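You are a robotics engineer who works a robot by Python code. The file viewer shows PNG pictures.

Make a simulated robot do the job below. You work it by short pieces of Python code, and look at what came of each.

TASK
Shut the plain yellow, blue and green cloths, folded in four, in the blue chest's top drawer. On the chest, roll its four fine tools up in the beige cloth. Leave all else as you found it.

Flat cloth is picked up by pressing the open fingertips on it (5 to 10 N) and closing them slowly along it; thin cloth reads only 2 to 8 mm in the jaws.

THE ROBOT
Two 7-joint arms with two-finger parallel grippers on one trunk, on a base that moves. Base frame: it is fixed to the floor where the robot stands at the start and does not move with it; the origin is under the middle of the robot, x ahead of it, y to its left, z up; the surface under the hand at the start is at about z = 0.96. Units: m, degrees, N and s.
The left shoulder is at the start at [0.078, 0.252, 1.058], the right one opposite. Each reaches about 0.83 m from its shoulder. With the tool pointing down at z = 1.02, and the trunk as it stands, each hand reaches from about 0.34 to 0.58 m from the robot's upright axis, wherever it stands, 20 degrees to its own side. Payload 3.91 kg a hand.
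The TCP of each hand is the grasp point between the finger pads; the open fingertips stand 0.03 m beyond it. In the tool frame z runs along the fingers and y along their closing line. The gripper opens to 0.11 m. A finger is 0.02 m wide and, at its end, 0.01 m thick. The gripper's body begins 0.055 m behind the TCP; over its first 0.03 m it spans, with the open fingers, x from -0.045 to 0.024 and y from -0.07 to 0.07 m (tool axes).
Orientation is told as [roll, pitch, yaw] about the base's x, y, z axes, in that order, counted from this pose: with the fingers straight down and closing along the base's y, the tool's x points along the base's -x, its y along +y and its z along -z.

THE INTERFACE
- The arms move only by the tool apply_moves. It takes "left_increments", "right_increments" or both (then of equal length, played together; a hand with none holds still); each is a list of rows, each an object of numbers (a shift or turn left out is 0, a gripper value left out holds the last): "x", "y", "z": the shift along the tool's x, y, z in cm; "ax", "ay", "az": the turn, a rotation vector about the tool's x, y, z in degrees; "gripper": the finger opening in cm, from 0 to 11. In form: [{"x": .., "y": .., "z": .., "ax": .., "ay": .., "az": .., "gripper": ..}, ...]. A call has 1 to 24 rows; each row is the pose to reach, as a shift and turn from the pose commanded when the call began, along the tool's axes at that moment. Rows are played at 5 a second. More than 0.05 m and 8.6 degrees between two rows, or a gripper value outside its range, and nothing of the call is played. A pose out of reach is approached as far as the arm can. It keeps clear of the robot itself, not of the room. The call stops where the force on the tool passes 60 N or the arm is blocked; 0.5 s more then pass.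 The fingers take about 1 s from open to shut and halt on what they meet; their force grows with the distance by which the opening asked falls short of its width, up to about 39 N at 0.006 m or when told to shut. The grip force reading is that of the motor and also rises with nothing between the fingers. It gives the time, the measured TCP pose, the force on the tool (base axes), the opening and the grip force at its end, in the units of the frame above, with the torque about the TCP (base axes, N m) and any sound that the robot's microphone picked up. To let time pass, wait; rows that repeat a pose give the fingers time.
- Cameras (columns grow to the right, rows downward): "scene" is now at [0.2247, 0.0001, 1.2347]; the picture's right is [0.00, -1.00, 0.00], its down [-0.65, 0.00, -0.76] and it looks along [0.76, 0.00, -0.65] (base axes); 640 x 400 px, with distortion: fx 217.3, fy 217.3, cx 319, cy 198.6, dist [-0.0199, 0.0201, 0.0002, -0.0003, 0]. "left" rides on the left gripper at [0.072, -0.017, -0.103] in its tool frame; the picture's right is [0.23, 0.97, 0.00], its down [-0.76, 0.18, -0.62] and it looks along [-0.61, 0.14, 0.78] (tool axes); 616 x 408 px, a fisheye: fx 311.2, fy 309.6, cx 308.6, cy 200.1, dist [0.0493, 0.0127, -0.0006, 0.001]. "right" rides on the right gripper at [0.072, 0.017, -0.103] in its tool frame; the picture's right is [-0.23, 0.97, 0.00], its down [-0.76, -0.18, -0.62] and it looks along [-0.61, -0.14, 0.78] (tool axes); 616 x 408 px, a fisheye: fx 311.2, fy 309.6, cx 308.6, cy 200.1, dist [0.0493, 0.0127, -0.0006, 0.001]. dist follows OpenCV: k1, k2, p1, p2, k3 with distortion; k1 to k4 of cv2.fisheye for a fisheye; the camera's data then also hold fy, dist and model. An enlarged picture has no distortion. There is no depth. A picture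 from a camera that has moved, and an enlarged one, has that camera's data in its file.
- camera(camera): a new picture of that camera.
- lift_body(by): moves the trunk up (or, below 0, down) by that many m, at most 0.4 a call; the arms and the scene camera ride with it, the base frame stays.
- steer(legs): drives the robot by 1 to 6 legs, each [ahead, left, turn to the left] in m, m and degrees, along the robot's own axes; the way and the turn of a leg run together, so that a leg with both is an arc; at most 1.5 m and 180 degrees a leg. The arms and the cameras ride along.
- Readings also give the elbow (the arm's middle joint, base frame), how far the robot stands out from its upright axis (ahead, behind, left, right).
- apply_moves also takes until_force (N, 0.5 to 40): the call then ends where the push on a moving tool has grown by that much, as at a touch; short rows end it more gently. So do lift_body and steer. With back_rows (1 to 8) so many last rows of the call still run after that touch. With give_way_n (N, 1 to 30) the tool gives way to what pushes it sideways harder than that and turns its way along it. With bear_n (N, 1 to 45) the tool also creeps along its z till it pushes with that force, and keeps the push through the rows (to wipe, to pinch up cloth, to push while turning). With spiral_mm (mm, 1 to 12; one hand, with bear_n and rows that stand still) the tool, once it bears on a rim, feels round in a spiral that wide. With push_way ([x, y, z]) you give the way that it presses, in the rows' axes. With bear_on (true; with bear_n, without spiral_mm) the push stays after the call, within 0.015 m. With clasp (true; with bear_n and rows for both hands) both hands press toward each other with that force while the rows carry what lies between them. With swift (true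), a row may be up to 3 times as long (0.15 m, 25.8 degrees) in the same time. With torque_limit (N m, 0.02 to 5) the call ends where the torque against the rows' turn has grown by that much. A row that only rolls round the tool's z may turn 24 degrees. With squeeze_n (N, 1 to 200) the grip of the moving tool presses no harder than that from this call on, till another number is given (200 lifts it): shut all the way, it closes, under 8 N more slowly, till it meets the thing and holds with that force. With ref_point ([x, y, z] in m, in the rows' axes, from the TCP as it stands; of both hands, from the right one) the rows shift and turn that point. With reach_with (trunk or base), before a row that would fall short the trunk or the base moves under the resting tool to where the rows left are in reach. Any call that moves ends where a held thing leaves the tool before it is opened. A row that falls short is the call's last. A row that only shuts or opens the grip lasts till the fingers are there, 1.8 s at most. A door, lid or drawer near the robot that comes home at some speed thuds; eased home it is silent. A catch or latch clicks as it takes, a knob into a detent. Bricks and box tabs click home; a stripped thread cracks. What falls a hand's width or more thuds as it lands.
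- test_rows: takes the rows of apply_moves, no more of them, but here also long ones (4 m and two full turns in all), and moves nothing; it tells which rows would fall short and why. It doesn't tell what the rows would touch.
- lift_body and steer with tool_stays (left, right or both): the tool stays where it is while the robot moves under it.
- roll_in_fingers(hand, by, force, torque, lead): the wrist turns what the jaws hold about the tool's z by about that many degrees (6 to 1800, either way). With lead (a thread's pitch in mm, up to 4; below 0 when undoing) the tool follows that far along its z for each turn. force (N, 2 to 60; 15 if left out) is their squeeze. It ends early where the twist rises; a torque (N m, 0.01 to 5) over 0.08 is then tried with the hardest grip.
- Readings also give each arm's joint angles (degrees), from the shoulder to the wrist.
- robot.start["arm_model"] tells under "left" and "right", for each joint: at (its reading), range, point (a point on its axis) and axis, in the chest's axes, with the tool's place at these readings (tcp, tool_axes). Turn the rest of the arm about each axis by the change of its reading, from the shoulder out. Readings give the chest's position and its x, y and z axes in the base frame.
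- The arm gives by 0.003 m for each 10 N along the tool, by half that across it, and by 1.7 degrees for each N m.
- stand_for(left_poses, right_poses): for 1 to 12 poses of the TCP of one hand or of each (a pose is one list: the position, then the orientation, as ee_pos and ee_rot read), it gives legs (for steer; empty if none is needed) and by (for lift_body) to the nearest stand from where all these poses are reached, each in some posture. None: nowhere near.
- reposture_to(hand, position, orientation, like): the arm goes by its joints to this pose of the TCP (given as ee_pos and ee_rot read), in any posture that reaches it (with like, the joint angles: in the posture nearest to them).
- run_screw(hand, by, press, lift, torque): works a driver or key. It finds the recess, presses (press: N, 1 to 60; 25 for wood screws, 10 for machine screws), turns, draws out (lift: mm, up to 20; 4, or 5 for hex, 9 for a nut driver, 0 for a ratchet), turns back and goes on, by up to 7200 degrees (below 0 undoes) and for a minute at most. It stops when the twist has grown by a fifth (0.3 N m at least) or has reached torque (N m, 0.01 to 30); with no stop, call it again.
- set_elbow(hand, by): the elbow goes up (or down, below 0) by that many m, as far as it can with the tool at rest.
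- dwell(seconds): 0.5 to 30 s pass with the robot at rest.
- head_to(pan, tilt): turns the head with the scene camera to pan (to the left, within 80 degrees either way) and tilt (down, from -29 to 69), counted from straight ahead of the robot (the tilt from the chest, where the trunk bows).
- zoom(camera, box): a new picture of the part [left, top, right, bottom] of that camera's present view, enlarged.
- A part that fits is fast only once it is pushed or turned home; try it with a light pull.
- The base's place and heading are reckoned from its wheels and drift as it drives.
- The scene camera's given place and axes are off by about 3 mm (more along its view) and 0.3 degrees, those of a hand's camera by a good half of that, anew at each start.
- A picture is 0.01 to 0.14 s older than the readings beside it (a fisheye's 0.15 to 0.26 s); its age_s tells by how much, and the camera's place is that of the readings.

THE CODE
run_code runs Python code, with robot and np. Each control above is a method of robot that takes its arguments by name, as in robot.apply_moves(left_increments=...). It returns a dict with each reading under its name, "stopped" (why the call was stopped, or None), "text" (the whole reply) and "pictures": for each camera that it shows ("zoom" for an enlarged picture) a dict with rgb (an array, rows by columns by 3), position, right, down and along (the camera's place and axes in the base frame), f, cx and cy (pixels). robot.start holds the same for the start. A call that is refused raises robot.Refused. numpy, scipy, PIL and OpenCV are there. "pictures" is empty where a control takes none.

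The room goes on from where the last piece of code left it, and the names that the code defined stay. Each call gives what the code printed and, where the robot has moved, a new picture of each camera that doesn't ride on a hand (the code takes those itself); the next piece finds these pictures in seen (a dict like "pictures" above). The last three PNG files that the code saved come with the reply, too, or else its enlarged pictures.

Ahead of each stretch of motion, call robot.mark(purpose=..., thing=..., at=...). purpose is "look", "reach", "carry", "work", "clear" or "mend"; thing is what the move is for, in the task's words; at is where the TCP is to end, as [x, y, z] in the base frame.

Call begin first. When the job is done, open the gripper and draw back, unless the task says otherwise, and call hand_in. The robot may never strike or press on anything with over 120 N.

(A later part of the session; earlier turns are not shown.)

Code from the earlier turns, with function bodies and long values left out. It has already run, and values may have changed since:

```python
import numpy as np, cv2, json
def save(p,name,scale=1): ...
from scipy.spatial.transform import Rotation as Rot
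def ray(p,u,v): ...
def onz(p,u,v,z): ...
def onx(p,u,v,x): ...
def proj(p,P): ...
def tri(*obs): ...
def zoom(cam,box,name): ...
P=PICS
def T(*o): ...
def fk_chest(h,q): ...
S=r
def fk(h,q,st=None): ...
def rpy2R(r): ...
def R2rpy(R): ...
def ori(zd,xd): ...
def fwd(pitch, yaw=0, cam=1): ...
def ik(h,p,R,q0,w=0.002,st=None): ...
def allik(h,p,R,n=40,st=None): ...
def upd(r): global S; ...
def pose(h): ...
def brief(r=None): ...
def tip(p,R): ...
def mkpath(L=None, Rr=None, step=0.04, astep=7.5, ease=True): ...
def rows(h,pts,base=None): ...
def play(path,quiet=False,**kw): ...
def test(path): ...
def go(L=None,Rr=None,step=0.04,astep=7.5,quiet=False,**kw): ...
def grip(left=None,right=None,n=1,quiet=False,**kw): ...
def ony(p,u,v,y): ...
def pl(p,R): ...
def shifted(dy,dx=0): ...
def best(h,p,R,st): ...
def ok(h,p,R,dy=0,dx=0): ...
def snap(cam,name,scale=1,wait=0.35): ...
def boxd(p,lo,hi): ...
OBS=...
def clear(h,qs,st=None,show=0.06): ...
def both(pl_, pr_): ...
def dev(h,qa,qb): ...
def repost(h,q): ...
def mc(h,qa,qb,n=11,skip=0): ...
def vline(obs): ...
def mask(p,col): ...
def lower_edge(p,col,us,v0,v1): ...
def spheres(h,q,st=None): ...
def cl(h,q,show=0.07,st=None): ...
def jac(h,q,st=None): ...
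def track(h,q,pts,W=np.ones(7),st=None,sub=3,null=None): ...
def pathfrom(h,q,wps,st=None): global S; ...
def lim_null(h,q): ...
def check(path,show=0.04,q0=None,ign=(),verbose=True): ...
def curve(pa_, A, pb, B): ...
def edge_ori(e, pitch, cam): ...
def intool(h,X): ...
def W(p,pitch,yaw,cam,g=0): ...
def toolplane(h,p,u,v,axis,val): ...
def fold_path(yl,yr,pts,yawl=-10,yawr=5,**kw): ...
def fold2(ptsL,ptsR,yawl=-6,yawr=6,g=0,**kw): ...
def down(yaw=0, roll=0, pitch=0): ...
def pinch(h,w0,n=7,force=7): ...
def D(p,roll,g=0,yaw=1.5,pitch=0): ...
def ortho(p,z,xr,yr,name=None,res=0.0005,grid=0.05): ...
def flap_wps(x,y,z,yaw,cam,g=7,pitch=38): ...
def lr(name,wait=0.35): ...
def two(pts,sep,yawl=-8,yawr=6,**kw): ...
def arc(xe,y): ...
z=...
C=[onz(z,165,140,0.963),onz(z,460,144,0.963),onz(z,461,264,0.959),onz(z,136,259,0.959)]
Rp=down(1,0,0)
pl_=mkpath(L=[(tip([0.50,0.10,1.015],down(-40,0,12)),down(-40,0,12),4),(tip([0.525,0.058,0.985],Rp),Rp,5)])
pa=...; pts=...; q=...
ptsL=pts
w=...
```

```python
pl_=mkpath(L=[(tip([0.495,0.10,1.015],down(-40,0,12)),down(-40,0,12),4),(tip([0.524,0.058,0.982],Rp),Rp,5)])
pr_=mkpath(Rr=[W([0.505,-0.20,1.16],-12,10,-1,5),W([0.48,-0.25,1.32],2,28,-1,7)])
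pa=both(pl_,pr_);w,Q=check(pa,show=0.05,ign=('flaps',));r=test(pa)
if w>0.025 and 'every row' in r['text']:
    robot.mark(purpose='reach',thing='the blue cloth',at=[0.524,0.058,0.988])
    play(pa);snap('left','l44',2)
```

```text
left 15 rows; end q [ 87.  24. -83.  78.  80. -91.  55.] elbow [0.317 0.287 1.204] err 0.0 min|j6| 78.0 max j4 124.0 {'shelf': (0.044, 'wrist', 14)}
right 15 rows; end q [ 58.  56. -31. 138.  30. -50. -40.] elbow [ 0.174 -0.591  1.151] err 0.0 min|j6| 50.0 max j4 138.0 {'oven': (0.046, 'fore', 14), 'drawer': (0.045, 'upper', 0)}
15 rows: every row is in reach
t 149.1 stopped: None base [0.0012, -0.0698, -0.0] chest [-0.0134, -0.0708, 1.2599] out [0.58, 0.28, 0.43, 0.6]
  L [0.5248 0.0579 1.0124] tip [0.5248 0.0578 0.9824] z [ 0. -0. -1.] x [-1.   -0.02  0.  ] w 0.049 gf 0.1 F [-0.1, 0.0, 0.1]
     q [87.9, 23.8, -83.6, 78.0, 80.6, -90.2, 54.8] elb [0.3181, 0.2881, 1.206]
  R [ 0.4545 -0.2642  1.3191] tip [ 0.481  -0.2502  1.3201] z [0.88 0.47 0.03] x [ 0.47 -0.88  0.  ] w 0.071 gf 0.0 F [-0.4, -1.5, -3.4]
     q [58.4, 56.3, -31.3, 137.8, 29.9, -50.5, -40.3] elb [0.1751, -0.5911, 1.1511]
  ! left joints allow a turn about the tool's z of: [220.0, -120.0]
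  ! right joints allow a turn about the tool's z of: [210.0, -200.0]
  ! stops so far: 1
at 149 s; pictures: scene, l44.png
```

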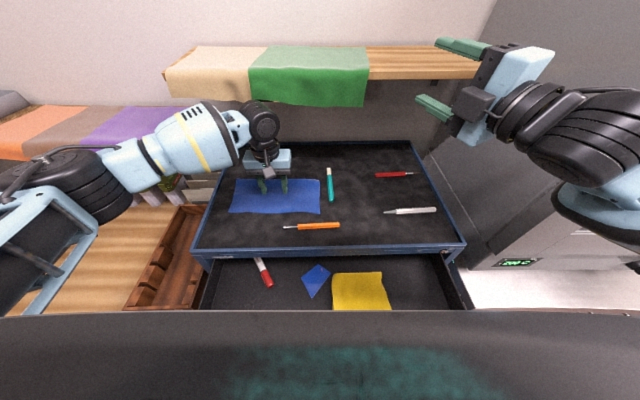

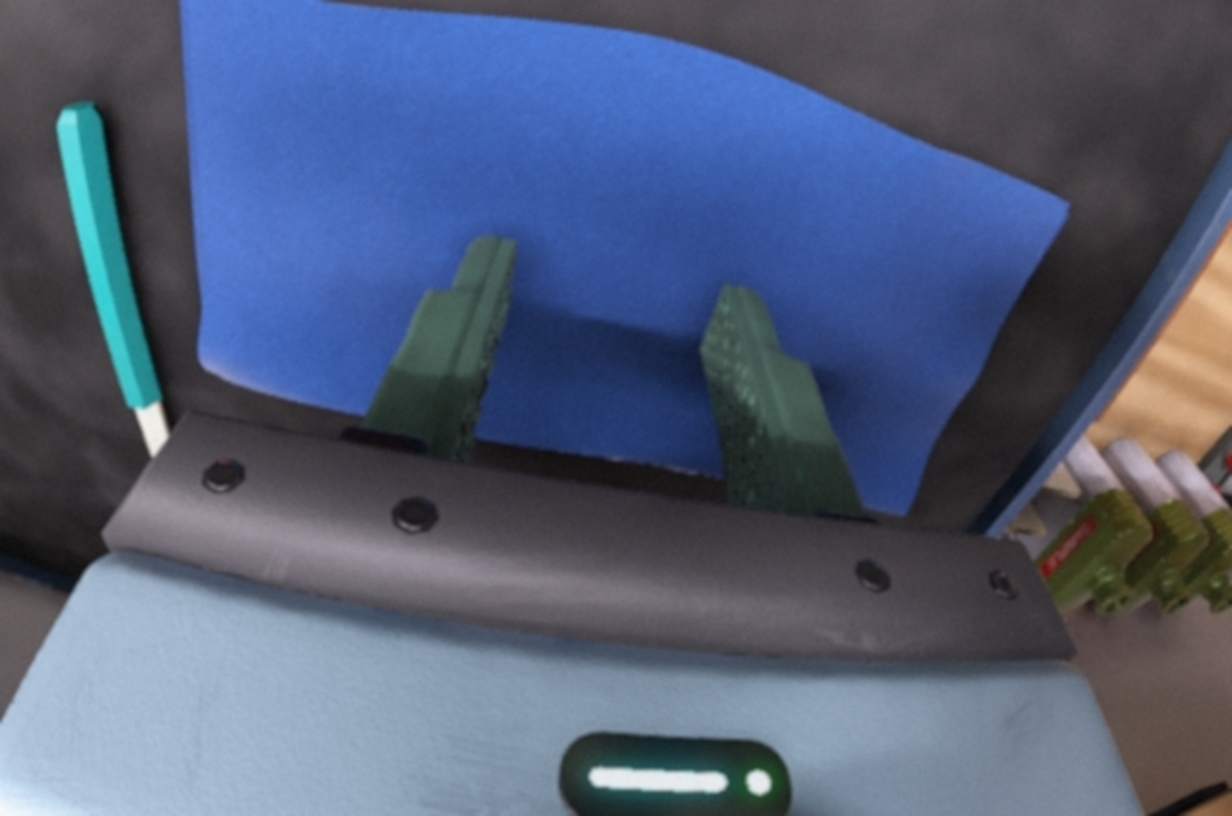

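```python
p=P['l44']
pts=[onz(p,u/2,v/2,z) for u,v,z in [(1068,203,0.957),(995,335,0.959),(908,513,0.961),(183,10,0.957),(190,170,0.958),(199,355,0.962),(600,457,0.962),(600,28,0.957)]]
print(np.array(pts))
yc=float(np.clip((pts[1][1]+pts[4][1])/2,0.053,0.064));print(yc)
go(L=[(tip([0.526,yc,0.968],Rp),Rp,5),(tip([0.526,yc,0.95],Rp),Rp,5)],step=0.008,until_force=3,quiet=True)
robot.mark(purpose='work',thing='the blue cloth',at=S['left_ee_pos'])
pinch('left',4.9,n=6,force=8)
snap('left','l45',2);zoom('scene',[200,150,350,240],'z11')
```

```text
[[ 0.4667  0.1831  0.957 ]
 [ 0.5155  0.1833  0.959 ]
 [ 0.5989  0.1977  0.961 ]
 [ 0.4762 -0.0713  0.957 ]
 [ 0.5217 -0.0702  0.958 ]
 [ 0.5869 -0.0732  0.962 ]
 [ 0.5962  0.0698  0.962 ]
 [ 0.4659  0.0385  0.957 ]]
0.056540546888584786
ENDED EARLY stopped in row 6 (left hand): the force on the tool changed by as much as was asked; the commanded pose now lies on the row's line, as far along as the tool got 0.007990722373488888
t 153.3 stopped: None base [0.0012, -0.0698, -0.0] chest [-0.0139, -0.0709, 1.2598] out [0.58, 0.28, 0.42, 0.6]
  L [0.5262 0.0564 0.9874] tip [0.5263 0.0565 0.9574] z [ 0.  0. -1.] x [-1.   -0.01 -0.  ] w 0.0084 gf 38.9 F [0.6, 0.8, 6.3]
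     q [85.6, 22.9, -84.2, 76.3, 78.6, -88.3, 53.7] elb [0.3178, 0.2831, 1.1921]
  R [ 0.4541 -0.2642  1.3189] tip [ 0.4806 -0.2502  1.3199] z [0.88 0.47 0.03] x [ 0.47 -0.88  0.  ] w 0.071 gf 0.0 F [-0.1, -1.6, -3.7]
     q [58.3, 56.3, -31.3, 137.8, 29.8, -50.5, -40.3] elb [0.1751, -0.5911, 1.1511]
  ! left joints allow a turn about the tool's z of: [220.0, -120.0]
  ! stops so far: 1
at 153 s; pictures: scene, l45.png, z11.png
```

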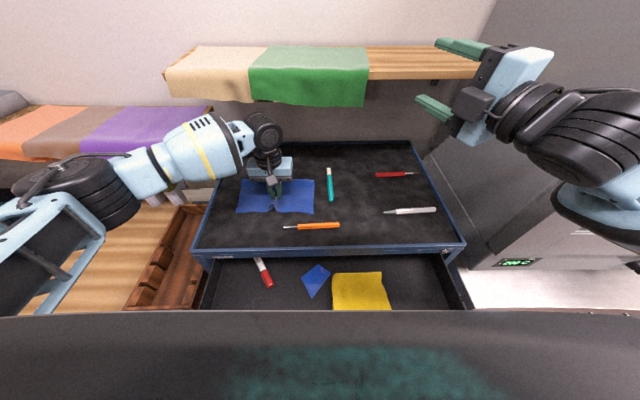

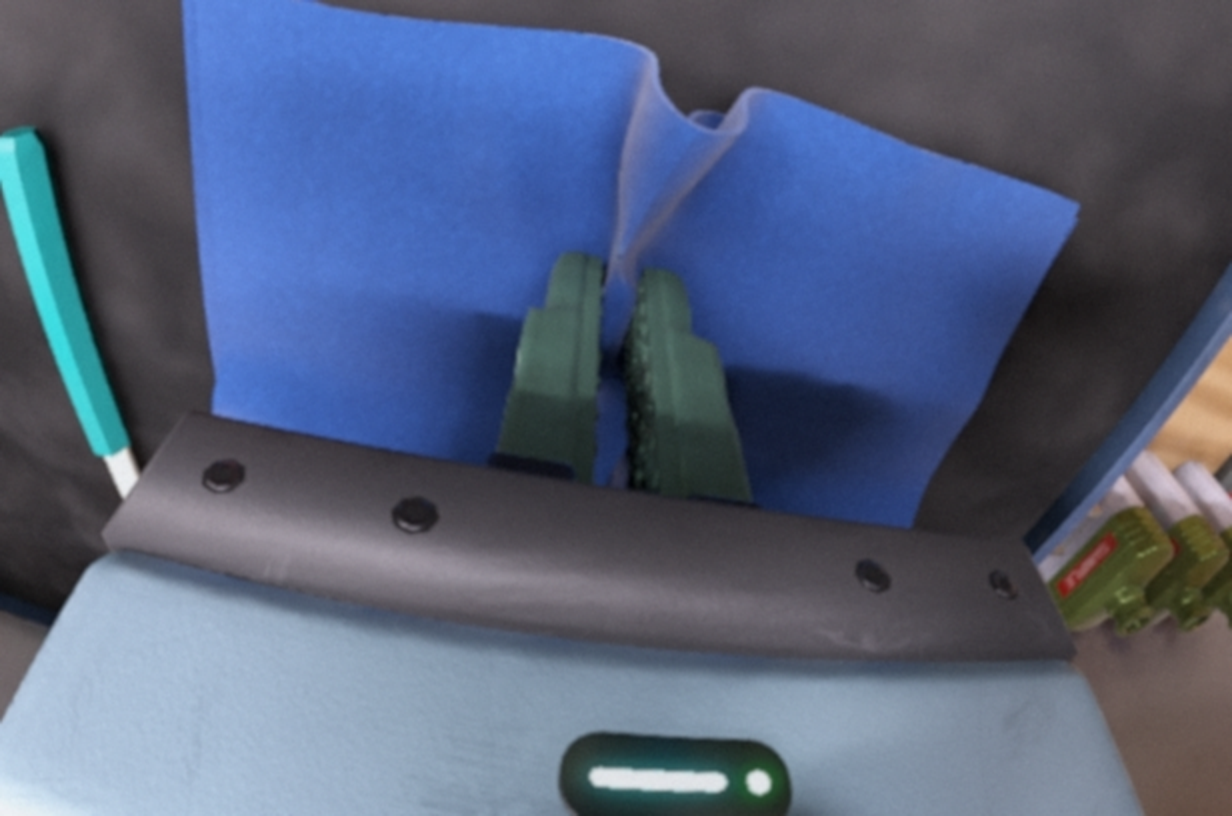

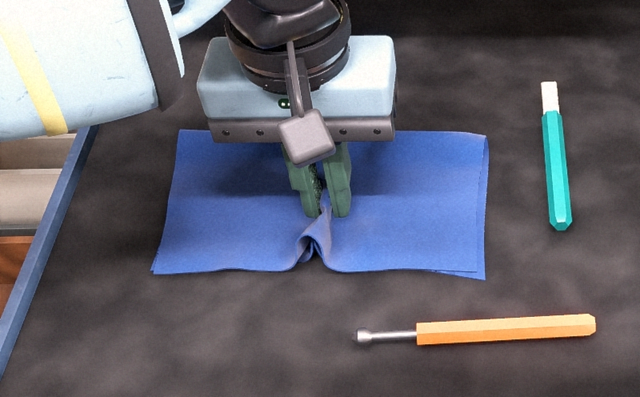

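```python
pa=mkpath(L=[(tip([0.52,0.0565,1.02],Rp),Rp,0),(tip([0.51,0.056,1.075],Rp),Rp,0),(tip([0.48,0.05,1.115],Rp),Rp,0)],step=0.016);w,Q=check(pa,ign=('flaps',));r=test(pa)
robot.mark(purpose='work',thing='the blue cloth',at=pa['left'][-1][0].tolist())
play(pa)
snap('left','l46',2,wait=0.4);zoom('scene',[200,110,350,240],'z11')
pa=mkpath(L=[D([0.38,-0.03,1.125],40),D([0.285,-0.09,1.11],60),D([0.278,-0.19,1.05],62),D([0.278,-0.355,1.03],60),D([0.278,-0.36,1.0],57),D([0.278,-0.32,0.95],52),D([0.278,-0.27,0.90],48),D([0.278,-0.243,0.88],46)],step=0.025)
check(pa,ign=('drawer',),show=0.05);r=test(pa)
```

```text
left 12 rows; end q [  98.   26.  -77.   89.   90. -103.   64.] elbow [0.317 0.303 1.266] err 0.0 min|j6| 89.0 max j4 89.0 {'shelf': (0.029, 'wrist', 4)}
12 rows: every row is in reach
t 156.2 stopped: None base [0.0012, -0.0698, -0.0] chest [-0.0134, -0.0708, 1.2598] out [0.53, 0.28, 0.45, 0.6]
  L [0.4795 0.0504 1.142 ] tip [0.4794 0.0504 1.112 ] z [-0. -0. -1.] x [-1.   -0.02  0.  ] w 0.0084 gf 38.4 F [0.2, 0.1, -0.1]
     q [97.3, 26.4, -76.3, 89.6, 89.4, -103.5, 63.9] elb [0.3171, 0.3028, 1.2611]
  R [ 0.4544 -0.2642  1.319 ] tip [ 0.4809 -0.2502  1.32  ] z [0.88 0.47 0.03] x [ 0.47 -0.88  0.  ] w 0.071 gf 0.0 F [0.0, -1.6, -3.2]
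     q [58.4, 56.3, -31.3, 137.9, 29.8, -50.6, -40.3] elb [0.1751, -0.5911, 1.1511]
  ! left joints allow a turn about the tool's z of: [230.0, -110.0]
  ! stops so far: 1
left 30 rows; end q [ 54.  12. -85. 105.  46. -49.  90.] elbow [0.245 0.223 1.027] err 0.0 min|j6| 48.0 max j4 138.0 {'chest': (0.028, 'body', 27)}
30 rows: every row is in reach
at 157 s; pictures: scene, l46.png, z11.png
```

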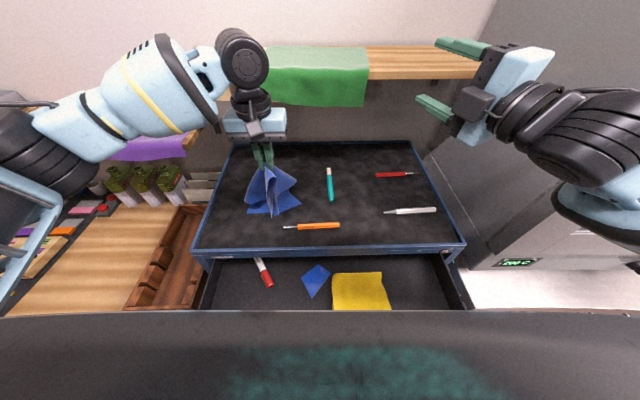

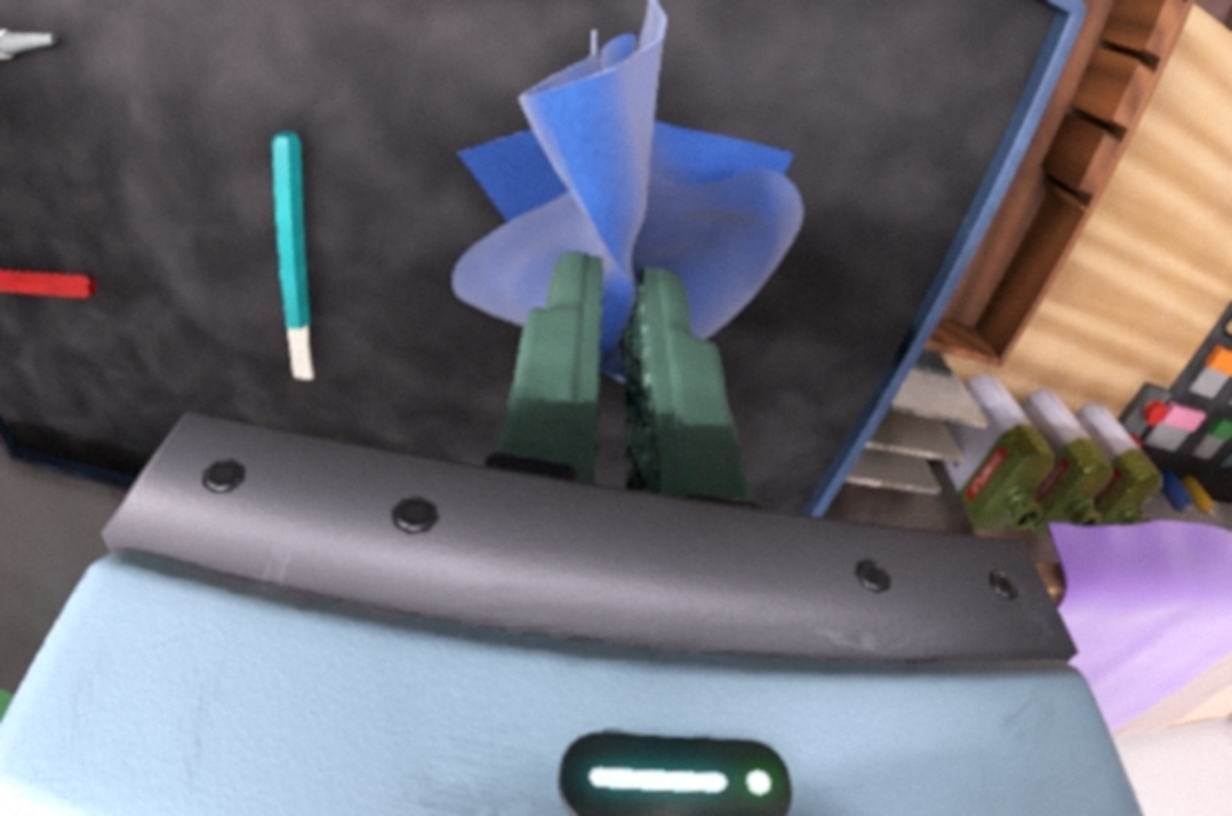

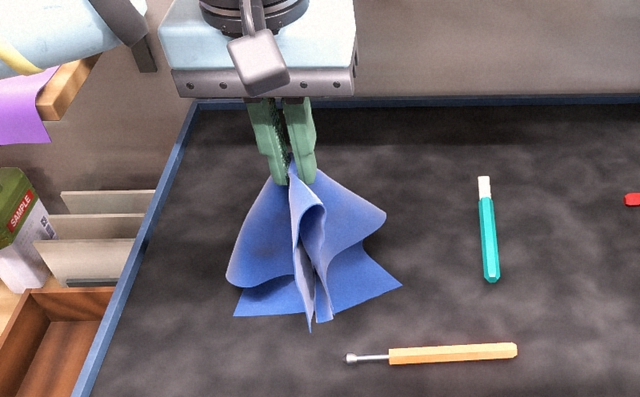

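```python
z=P['z11']
print('D',T(('z11',233,316,1),('l46',793,155,2)),'C',T(('z11',402,286,1),('l46',458,153,2)))
def Dp(p,pitch,g=0,yaw=1):
    R=down(yaw,0,pitch);return (tip(p,R),R,g)
pa=mkpath(L=[Dp([0.55,0.055,1.065],20),Dp([0.61,0.058,1.02],33),Dp([0.645,0.058,0.985],40)],step=0.018,astep=5);w,Q=check(pa);r=test(pa)
if w>0.012 and 'every row' in r['text']:
    robot.mark(purpose='mend',thing='the blue cloth',at=pa['left'][-1][0].tolist())
    play(pa)
    snap('left','l47',2,wait=0.4);zoom('scene',[200,130,350,240],'z11')
```

```text
D (array([0.4613, 0.1285, 0.969 ]), [0.0005, 0.0005]) C (array([ 0.4986, -0.0204,  0.9666]), [0.0009, 0.0009])
left 13 rows; end q [ 85.  25. -88.  82.  42. -66.  68.] elbow [0.313 0.296 1.188] err 0.0 min|j6| 66.0 max j4 93.0 {'flaps': (0.036, 'body', 4)}
13 rows: every row is in reach
t 159.6 stopped: None base [0.0012, -0.0698, -0.0] chest [-0.0139, -0.0708, 1.26] out [0.65, 0.28, 0.43, 0.6]
  L [0.6259 0.058  1.0077] tip [0.6452 0.0583 0.9847] z [ 0.64  0.01 -0.77] x [-0.77 -0.02 -0.64] w 0.0084 gf 38.1 F [0.1, -1.5, 1.1]
     q [84.9, 25.2, -88.4, 81.7, 42.3, -65.5, 68.0] elb [0.3118, 0.2962, 1.188]
  R [ 0.4542 -0.2641  1.3192] tip [ 0.4807 -0.2501  1.3202] z [0.88 0.47 0.03] x [ 0.47 -0.88  0.  ] w 0.071 gf 0.1 F [0.1, -1.9, -3.5]
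     q [58.3, 56.3, -31.3, 137.8, 29.8, -50.5, -40.3] elb [0.1751, -0.5911, 1.1511]
  ! left joints allow a turn about the tool's z of: [270.0, -160.0]
  ! stops so far: 1
at 160 s; pictures: scene, l47.png, z11.png
```

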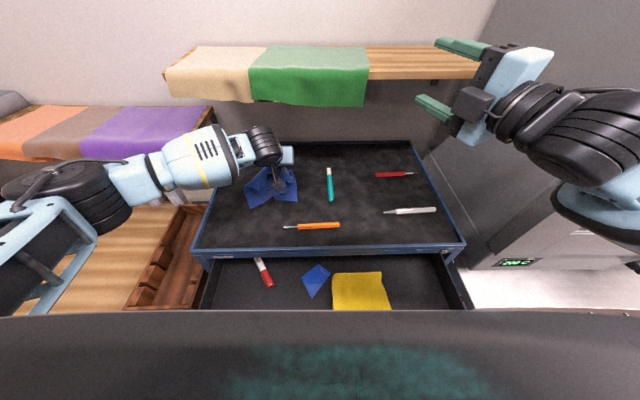

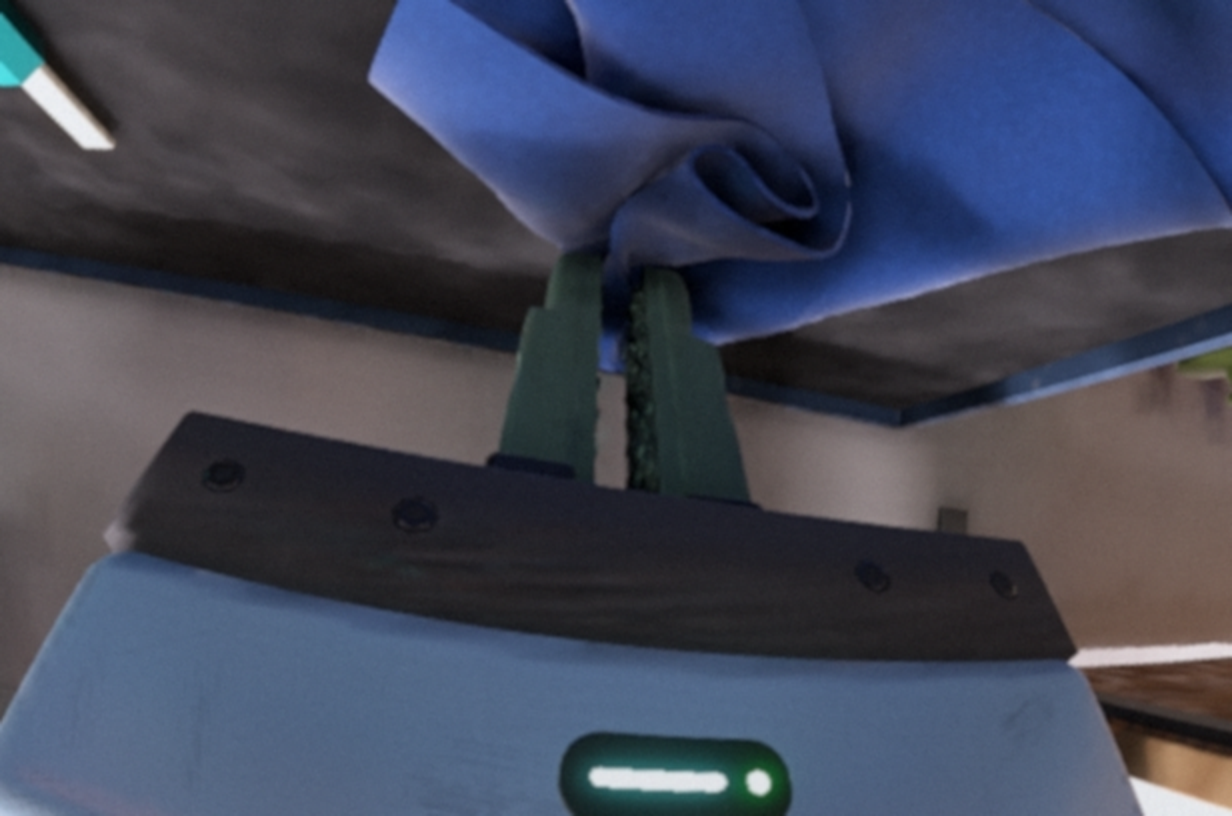

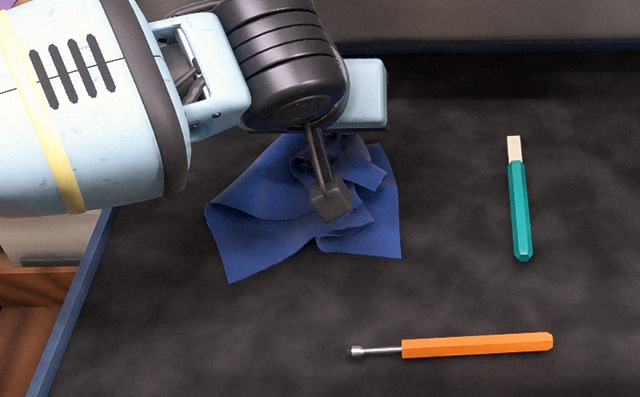

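```python
grip(left=3,quiet=True)
pl_=mkpath(L=[Dp([0.60,0.07,1.04],35,3.5,yaw=-10),W([0.50,0.14,1.05],-80,0,1,4)],step=0.03)
pr_=mkpath(Rr=[W([0.49,-0.22,1.20],-15,20,-1,5),W([0.49,-0.10,1.07],-55,15,-1,4)],step=0.03)
pa=both(pl_,pr_);w,Q=check(pa);r=test(pa)
if w>0.012 and 'every row' in r['text']:
    robot.mark(purpose='mend',thing='the blue cloth',at=pa['left'][-1][0].tolist())
    play(pa)
    snap('left','l48',2,wait=0.4);snap('right','r48',2,wait=0);zoom('scene',[210,145,330,225],'z11')
```

```text
left 15 rows; end q [101.  42. -93. 100.  84. -84. -32.] elbow [0.272 0.383 1.27 ] err 0.0 min|j6| 67.0 max j4 102.0 {'flaps': (0.035, 'body', 8)}
right 15 rows; end q [  67.   17.  -57.  112.   36. -102.  -36.] elbow [ 0.295 -0.396  1.107] err 0.0 min|j6| 52.0 max j4 139.0 {'oven': (0.034, 'upper', 10)}
15 rows: every row is in reach
t 163.8 stopped: None base [0.0012, -0.0698, -0.0] chest [-0.0138, -0.0707, 1.26] out [0.54, 0.28, 0.52, 0.39]
  L [0.4949 0.1393 1.0797] tip [0.5001 0.1394 1.0501] z [ 0.17  0.   -0.99] x [-0.  1.  0.] w 0.0394 gf 0.2 F [-0.1, -0.2, 0.3]
     q [101.1, 42.2, -92.8, 99.8, 83.9, -83.8, -31.7] elb [0.272, 0.382, 1.2709]
  R [ 0.4727 -0.1041  1.0941] tip [ 0.4894 -0.0997  1.0696] z [ 0.56  0.15 -0.82] x [ 0.26 -0.97  0.  ] w 0.0412 gf 0.0 F [0.4, -0.8, -1.4]
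     q [67.5, 17.0, -57.5, 111.9, 35.8, -101.6, -36.3] elb [0.295, -0.396, 1.1071]
  ! left joints allow a turn about the tool's z of: [140.0, -200.0]
  ! right joints allow a turn about the tool's z of: [140.0, -190.0]
  ! stops so far: 1
at 164 s; pictures: scene, l48.png, r48.png, z11.png
```

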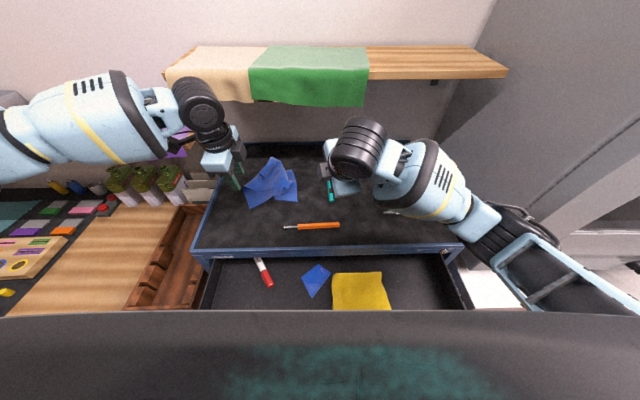

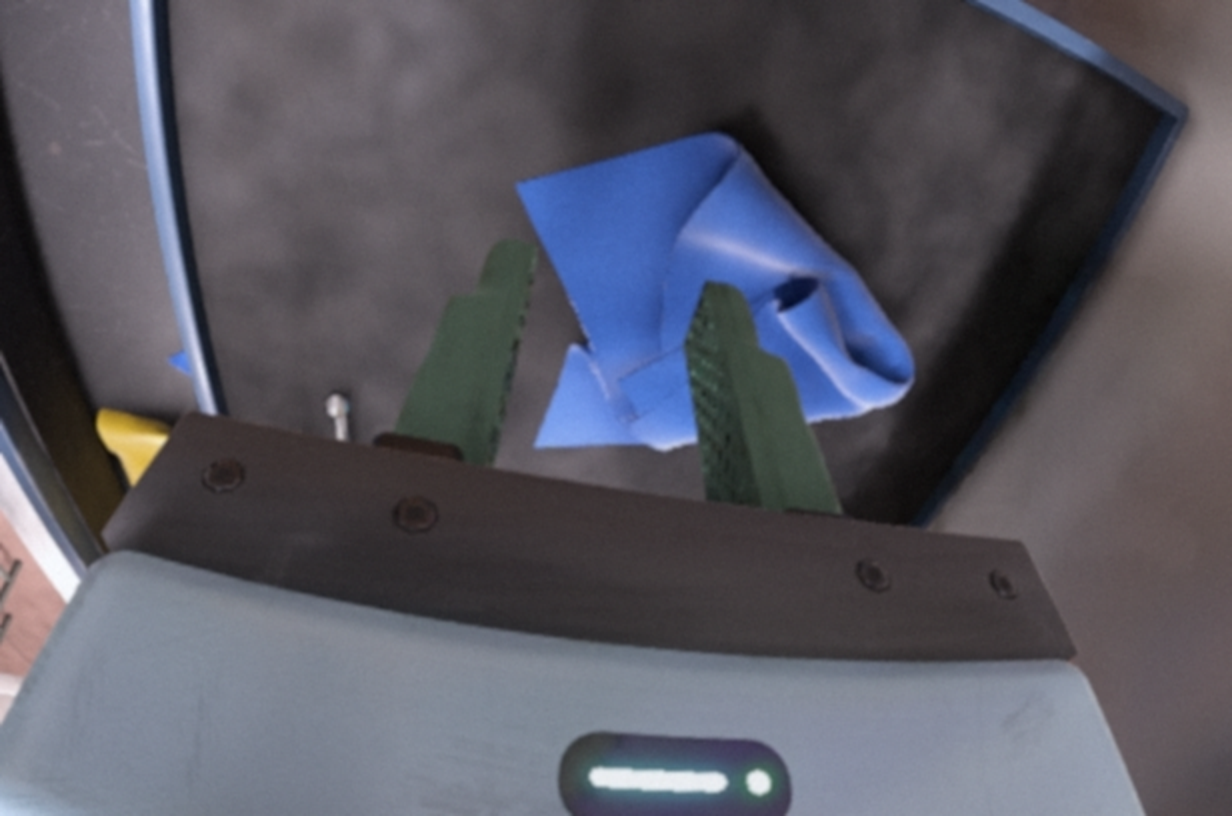

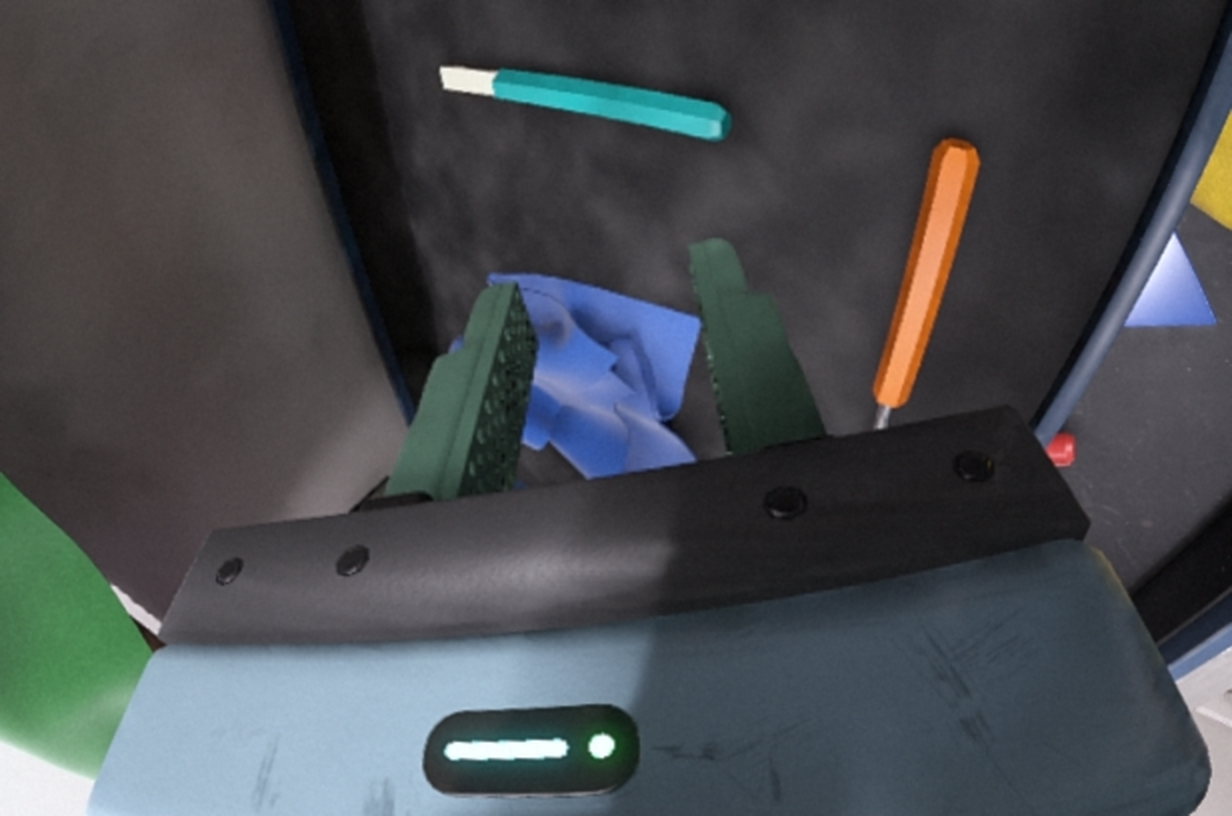

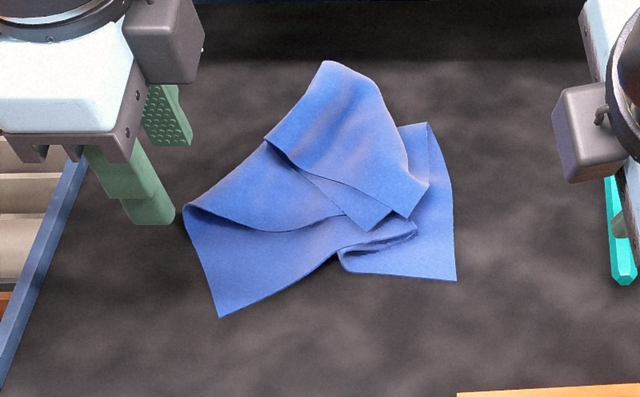

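```python
ortho(P['z11'],0.958,(0.46,0.70),(-0.07,0.20),'o2',res=0.0003,grid=0.02)
print('D',onz(P['z11'],220,318,0.958),onz(P['l48'],259,92,0.956),'C',onz(P['z11'],456,281,0.958),onz(P['r48'],350,160,0.957),onz(P['l48'],267,223.5,0.956))
def vert(yaw,cam,lean=0):
    # fingers down, closing along the heading yaw; lean>0 points the fingers away from the camera side
    return fwd(-90,yaw,cam)@Rot.from_euler('y',-lean,degrees=True).as_matrix()
print(vert(0,-1,15)[:,2])
for lean in [0,10,20]:
    for yaw in [0,10]:
        R=vert(yaw,-1,lean);print(lean,yaw,ok('right',tip([0.535,0.0,0.957],R),R),best('right',tip([0.535,0.0,0.957],R),R,S))
        test(mkpath(Rr=[(tip([0.535,0.0,1.0],R),R,4),(tip([0.535,0.0,0.957],R),R,4)]))
```

```text
D [0.4858 0.128  0.958 ] [0.4796 0.131  0.956 ] C [ 0.5144 -0.0065  0.958 ] [ 0.5184 -0.0024  0.957 ] [ 0.5064 -0.0026  0.956 ]
[ 0.      0.2588 -0.9659]
0 0 ([[0.0, 0.0, 15.0]], -0.1) ([81, -14, -68, 38, 60, -92, -41], [0.31, -0.21, 1.18])
8 rows: every row is in reach
0 10 ([[0.0, 0.0, 15.0]], -0.1) ([82, -14, -69, 38, 61, -92, -51], [0.31, -0.21, 1.18])
7 rows: every row is in reach
10 0 ([[0.0, 0.0, 15.0]], -0.1) ([79, -6, -68, 49, 67, -87, -39], [0.32, -0.26, 1.16])
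8 rows: every row is in reach
10 10 ([[0.0, 0.0, 15.0]], -0.1) ([80, -7, -68, 46, 68, -88, -51], [0.32, -0.25, 1.17])
7 rows: every row is in reach
20 0 ([[0.0, 0.075, 0.0]], -0.1) ([77, 0, -67, 57, 73, -80, -40], [0.32, -0.3, 1.15])
8 rows: every row is in reach
20 10 ([[0.0, 0.075, 0.0]], -0.1) ([78, -2, -67, 51, 75, -82, -53], [0.32, -0.28, 1.15])
8 rows: every row is in reach
at 164 s; pictures: scene, o2.png
```

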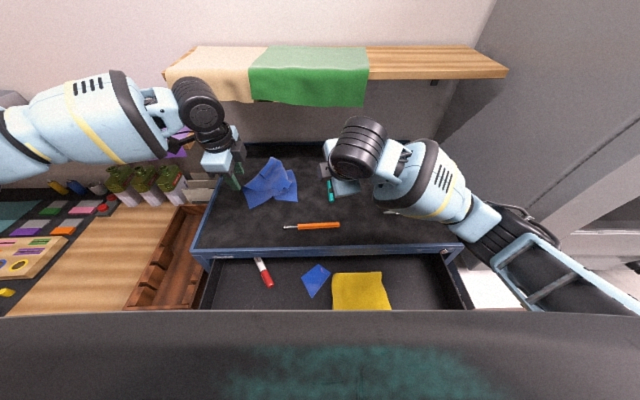

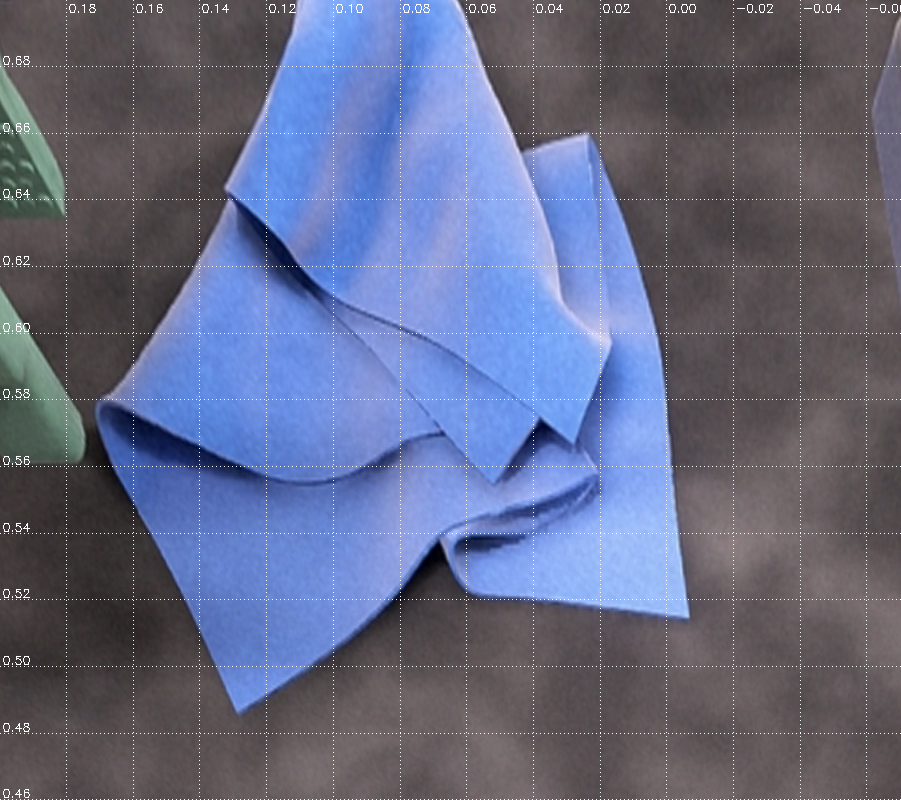

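```python
Rv=vert(26,1)
pa=mkpath(L=[(tip([0.511,0.126,0.975],Rv),Rv,3.6)],step=0.025);w,Q=check(pa,ign=('flaps',))
robot.mark(purpose='mend',thing="the blue cloth's left corner",at=[0.511,0.126,0.986])
play(pa,quiet=True);snap('left','l49',2)
```

```text
left 5 rows; end q [ 94.  34. -94.  85.  87. -83. -13.] elbow [0.297 0.345 1.234] err 0.0 min|j6| 83.0 max j4 98.0 {}
at 165 s; pictures: scene, l49.png
```

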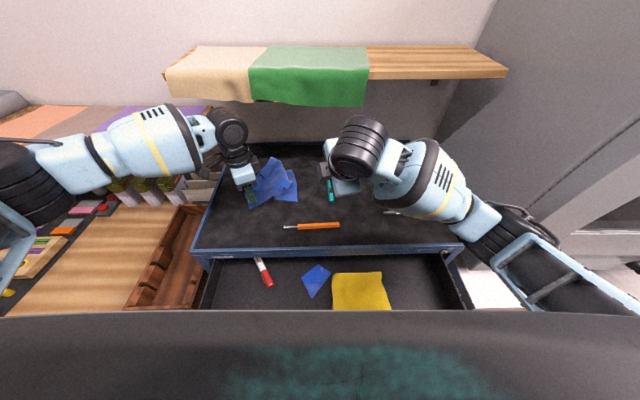

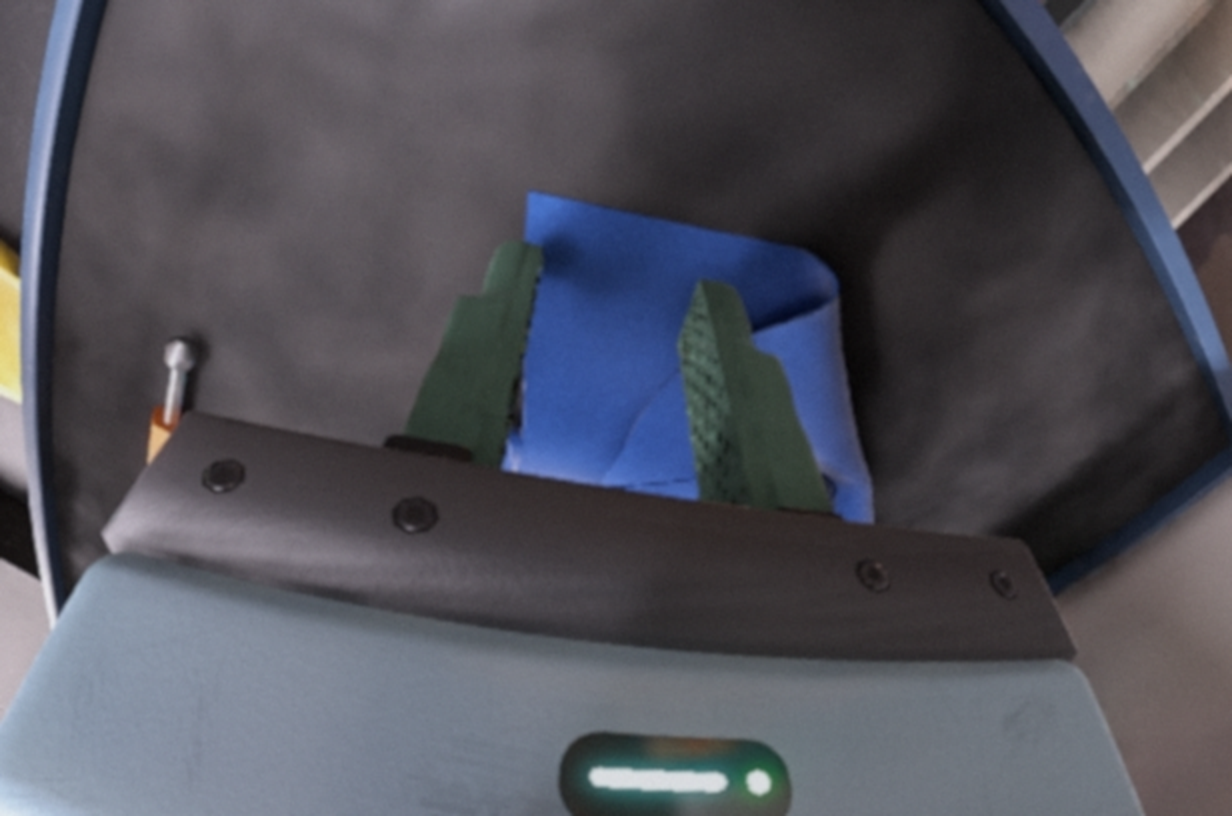

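```python
Dc=onz(P['l49'],528/2,191/2,0.956);print(Dc,intool('left',Dc),intool('left',onz(P['l49'],524/2,380/2,0.957)))
p0,Rb=pose('left');t=intool('left',Dc)
sh=Rb@np.array([t[0]-0.019,t[1]+0.026,0]);sh[2]=0;print('shift',sh)
assert np.linalg.norm(sh)<0.012
go(L=[(p0+sh+[0,0,-0.009],Rv,3.6),(p0+sh+[0,0,-0.028],Rv,3.6)],step=0.008,until_force=3,quiet=True)
pinch('left',3.6,n=5,force=7)
snap('left','l50',2)
```

```text
[0.4788 0.128  0.956 ] [ 0.0162 -0.0275  0.0493] [-0.0432 -0.0196  0.0483]
shift [-0.0001 -0.0032  0.    ]
ENDED EARLY stopped in row 5 (left hand): the force on the tool changed by as much as was asked; the commanded pose now lies on the row's line, as far along as the tool got 0.010312681945758297
t 169.9 stopped: None base [0.0012, -0.0698, -0.0] chest [-0.0144, -0.0712, 1.26] out [0.57, 0.28, 0.48, 0.39]
  L [0.5119 0.1224 0.9872] tip [0.5119 0.1224 0.9572] z [-0. -0. -1.] x [-0.44  0.9   0.  ] w 0.0022 gf 38.9 F [0.0, 0.7, 6.2]
     q [91.7, 33.5, -94.5, 83.9, 85.9, -81.6, -12.9] elb [0.2978, 0.3399, 1.2241]
  R [ 0.4726 -0.1041  1.0948] tip [ 0.4893 -0.0997  1.0703] z [ 0.56  0.15 -0.82] x [ 0.26 -0.97  0.  ] w 0.0412 gf 0.0 F [0.4, -1.6, -1.4]
     q [67.5, 17.0, -57.4, 111.9, 35.9, -101.6, -36.2] elb [0.295, -0.396, 1.1071]
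  ! left joints allow a turn about the tool's z of: [160.0, -180.0]
  ! stops so far: 1
at 170 s; pictures: scene, l50.png
```

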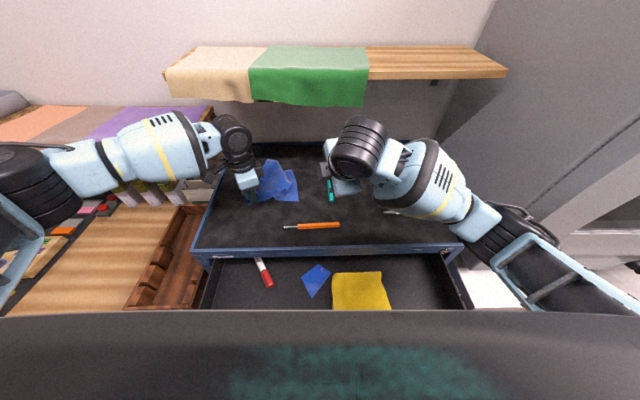

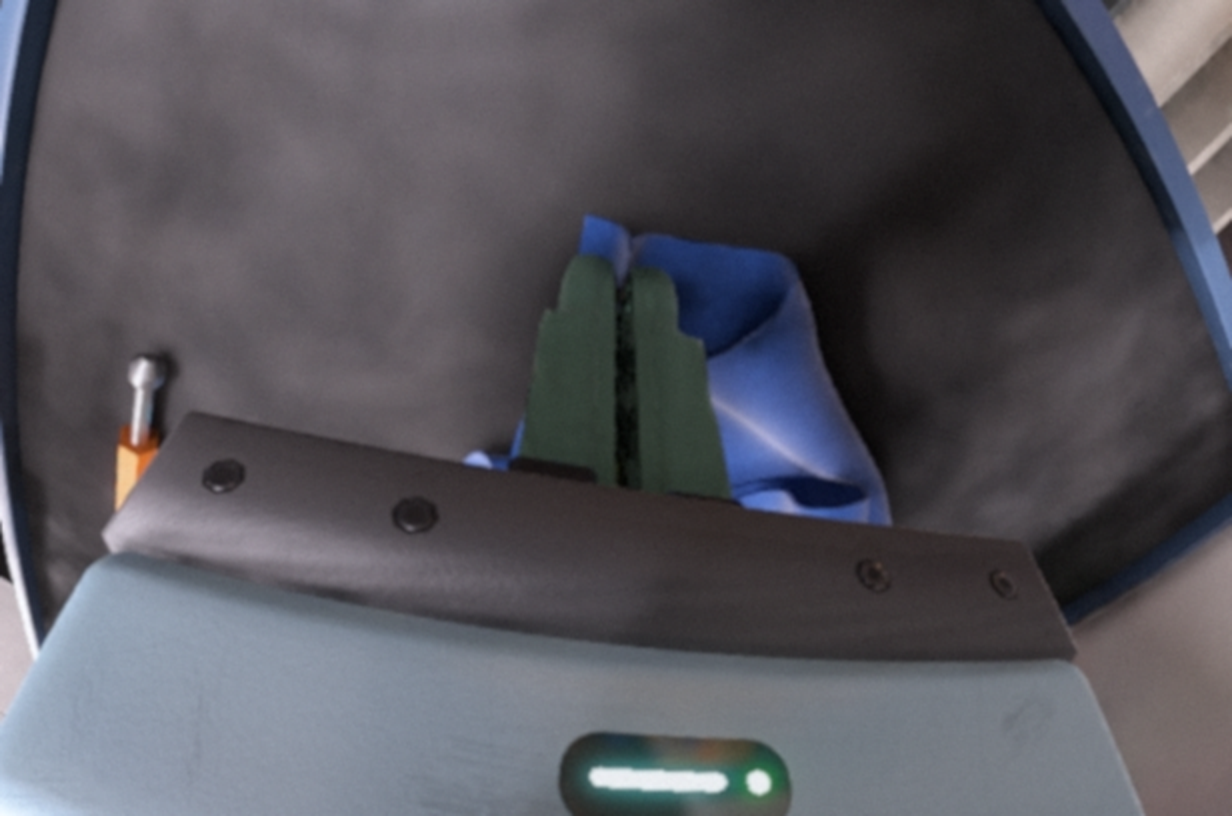

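```python
Rv=vert(3,1);Rw=vert(8,-1)
pl_=mkpath(L=[(tip([0.508,0.135,0.98],vert(20,1)),vert(20,1),0),(tip([0.50,0.195,0.985],Rv),Rv,0)],step=0.015)
pr_=mkpath(Rr=[(tip([0.52,-0.03,1.0],vert(8,-1,8)),vert(8,-1,8),3.6)],step=0.025)
pa=both(pl_,pr_);w,Q=check(pa,ign=('flaps',));r=test(pa)
if w>0.012 and 'every row' in r['text']:
    robot.mark(purpose='mend',thing="the blue cloth's right corner",at=[0.535,0.01,0.987])
    play(pa);snap('right','r51',2);snap('left','l51',2,wait=0);zoom('scene',[200,145,330,225],'z11')
```

```text
left 7 rows; end q [ 94.  44. -94.  89.  88. -84. -42.] elbow [0.264 0.391 1.24 ] err 0.0 min|j6| 82.0 max j4 89.0 {'shelfL': (0.005, 'cam', 6)}
right 7 rows; end q [  75.   -4.  -54.   61.   55. -102.  -46.] elbow [ 0.316 -0.276  1.143] err 0.0 min|j6| 102.0 max j4 108.0 {'shelf': (0.034, 'wrist', 6)}
7 rows: every row is in reach
at 170 s; pictures: scene
```

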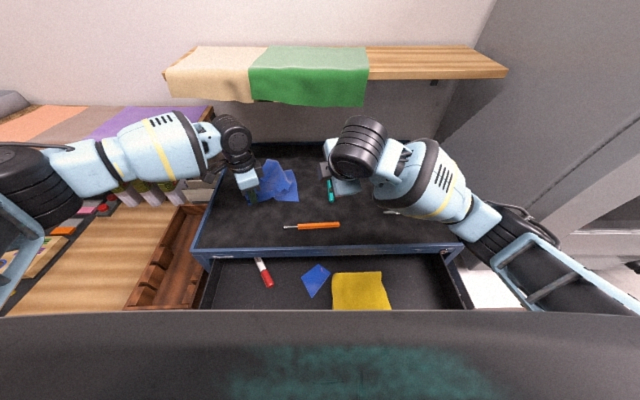

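```python
X,e=T(('s10',375,290,2),('s5',430,289,2),('s2',437,487,2),('s3',862,413,2));print(X,e)
OBS['shelfL']=([X[0]-0.025,X[1]-0.01,X[2]-0.06],[0.85,1.2,X[2]+0.015])
pl_=mkpath(L=[(tip([0.508,0.135,0.98],vert(20,1)),vert(20,1),0),(tip([0.495,0.19,0.985],Rv),Rv,0)],step=0.015)
pa=both(pl_,pr_);w,Q=check(pa,ign=('flaps',),show=0.06)
if w>0.02:
    robot.mark(purpose='mend',thing="the blue cloth's right corner",at=[0.535,0.01,0.987])
    play(pa);snap('right','r51',2);snap('left','l51',2,wait=0);zoom('scene',[200,145,330,225],'z11')
```

```text
[0.603  0.289  1.0956] [0.0034, 0.0009, 0.0072, 0.0061]
left 7 rows; end q [ 94.  44. -94.  91.  88. -84. -40.] elbow [0.264 0.392 1.24 ] err 0.0 min|j6| 82.0 max j4 91.0 {'shelf': (0.058, 'wrist', 1)}
right 7 rows; end q [  75.   -4.  -54.   61.   55. -102.  -46.] elbow [ 0.316 -0.276  1.143] err 0.0 min|j6| 102.0 max j4 108.0 {'shelf': (0.034, 'wrist', 6)}
t 171.8 stopped: None base [0.0012, -0.0698, -0.0] chest [-0.0141, -0.0713, 1.26] out [0.58, 0.28, 0.53, 0.32]
  L [0.4945 0.1907 1.0123] tip [0.4945 0.1908 0.9823] z [ 0.  0. -1.] x [-0.05  1.    0.  ] w 0.0022 gf 38.1 F [0.0, 0.1, 0.2]
     q [93.4, 44.4, -93.0, 91.1, 86.6, -84.0, -40.2] elb [0.263, 0.3929, 1.2361]
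  R [ 0.5203 -0.0339  1.0304] tip [ 0.5197 -0.0297  1.0007] z [-0.02  0.14 -0.99] x [ 0.14 -0.98 -0.14] w 0.035 gf 0.0 F [-0.4, -0.9, -0.7]
     q [74.0, -4.3, -52.4, 60.9, 54.2, -102.7, -46.5] elb [0.315, -0.2741, 1.141]
  ! left joints allow a turn about the tool's z of: [130.0, -210.0]
  ! right joints allow a turn about the tool's z of: [170.0, -130.0]
  ! stops so far: 1
at 172 s; pictures: scene, r51.png, l51.png, z11.png
```

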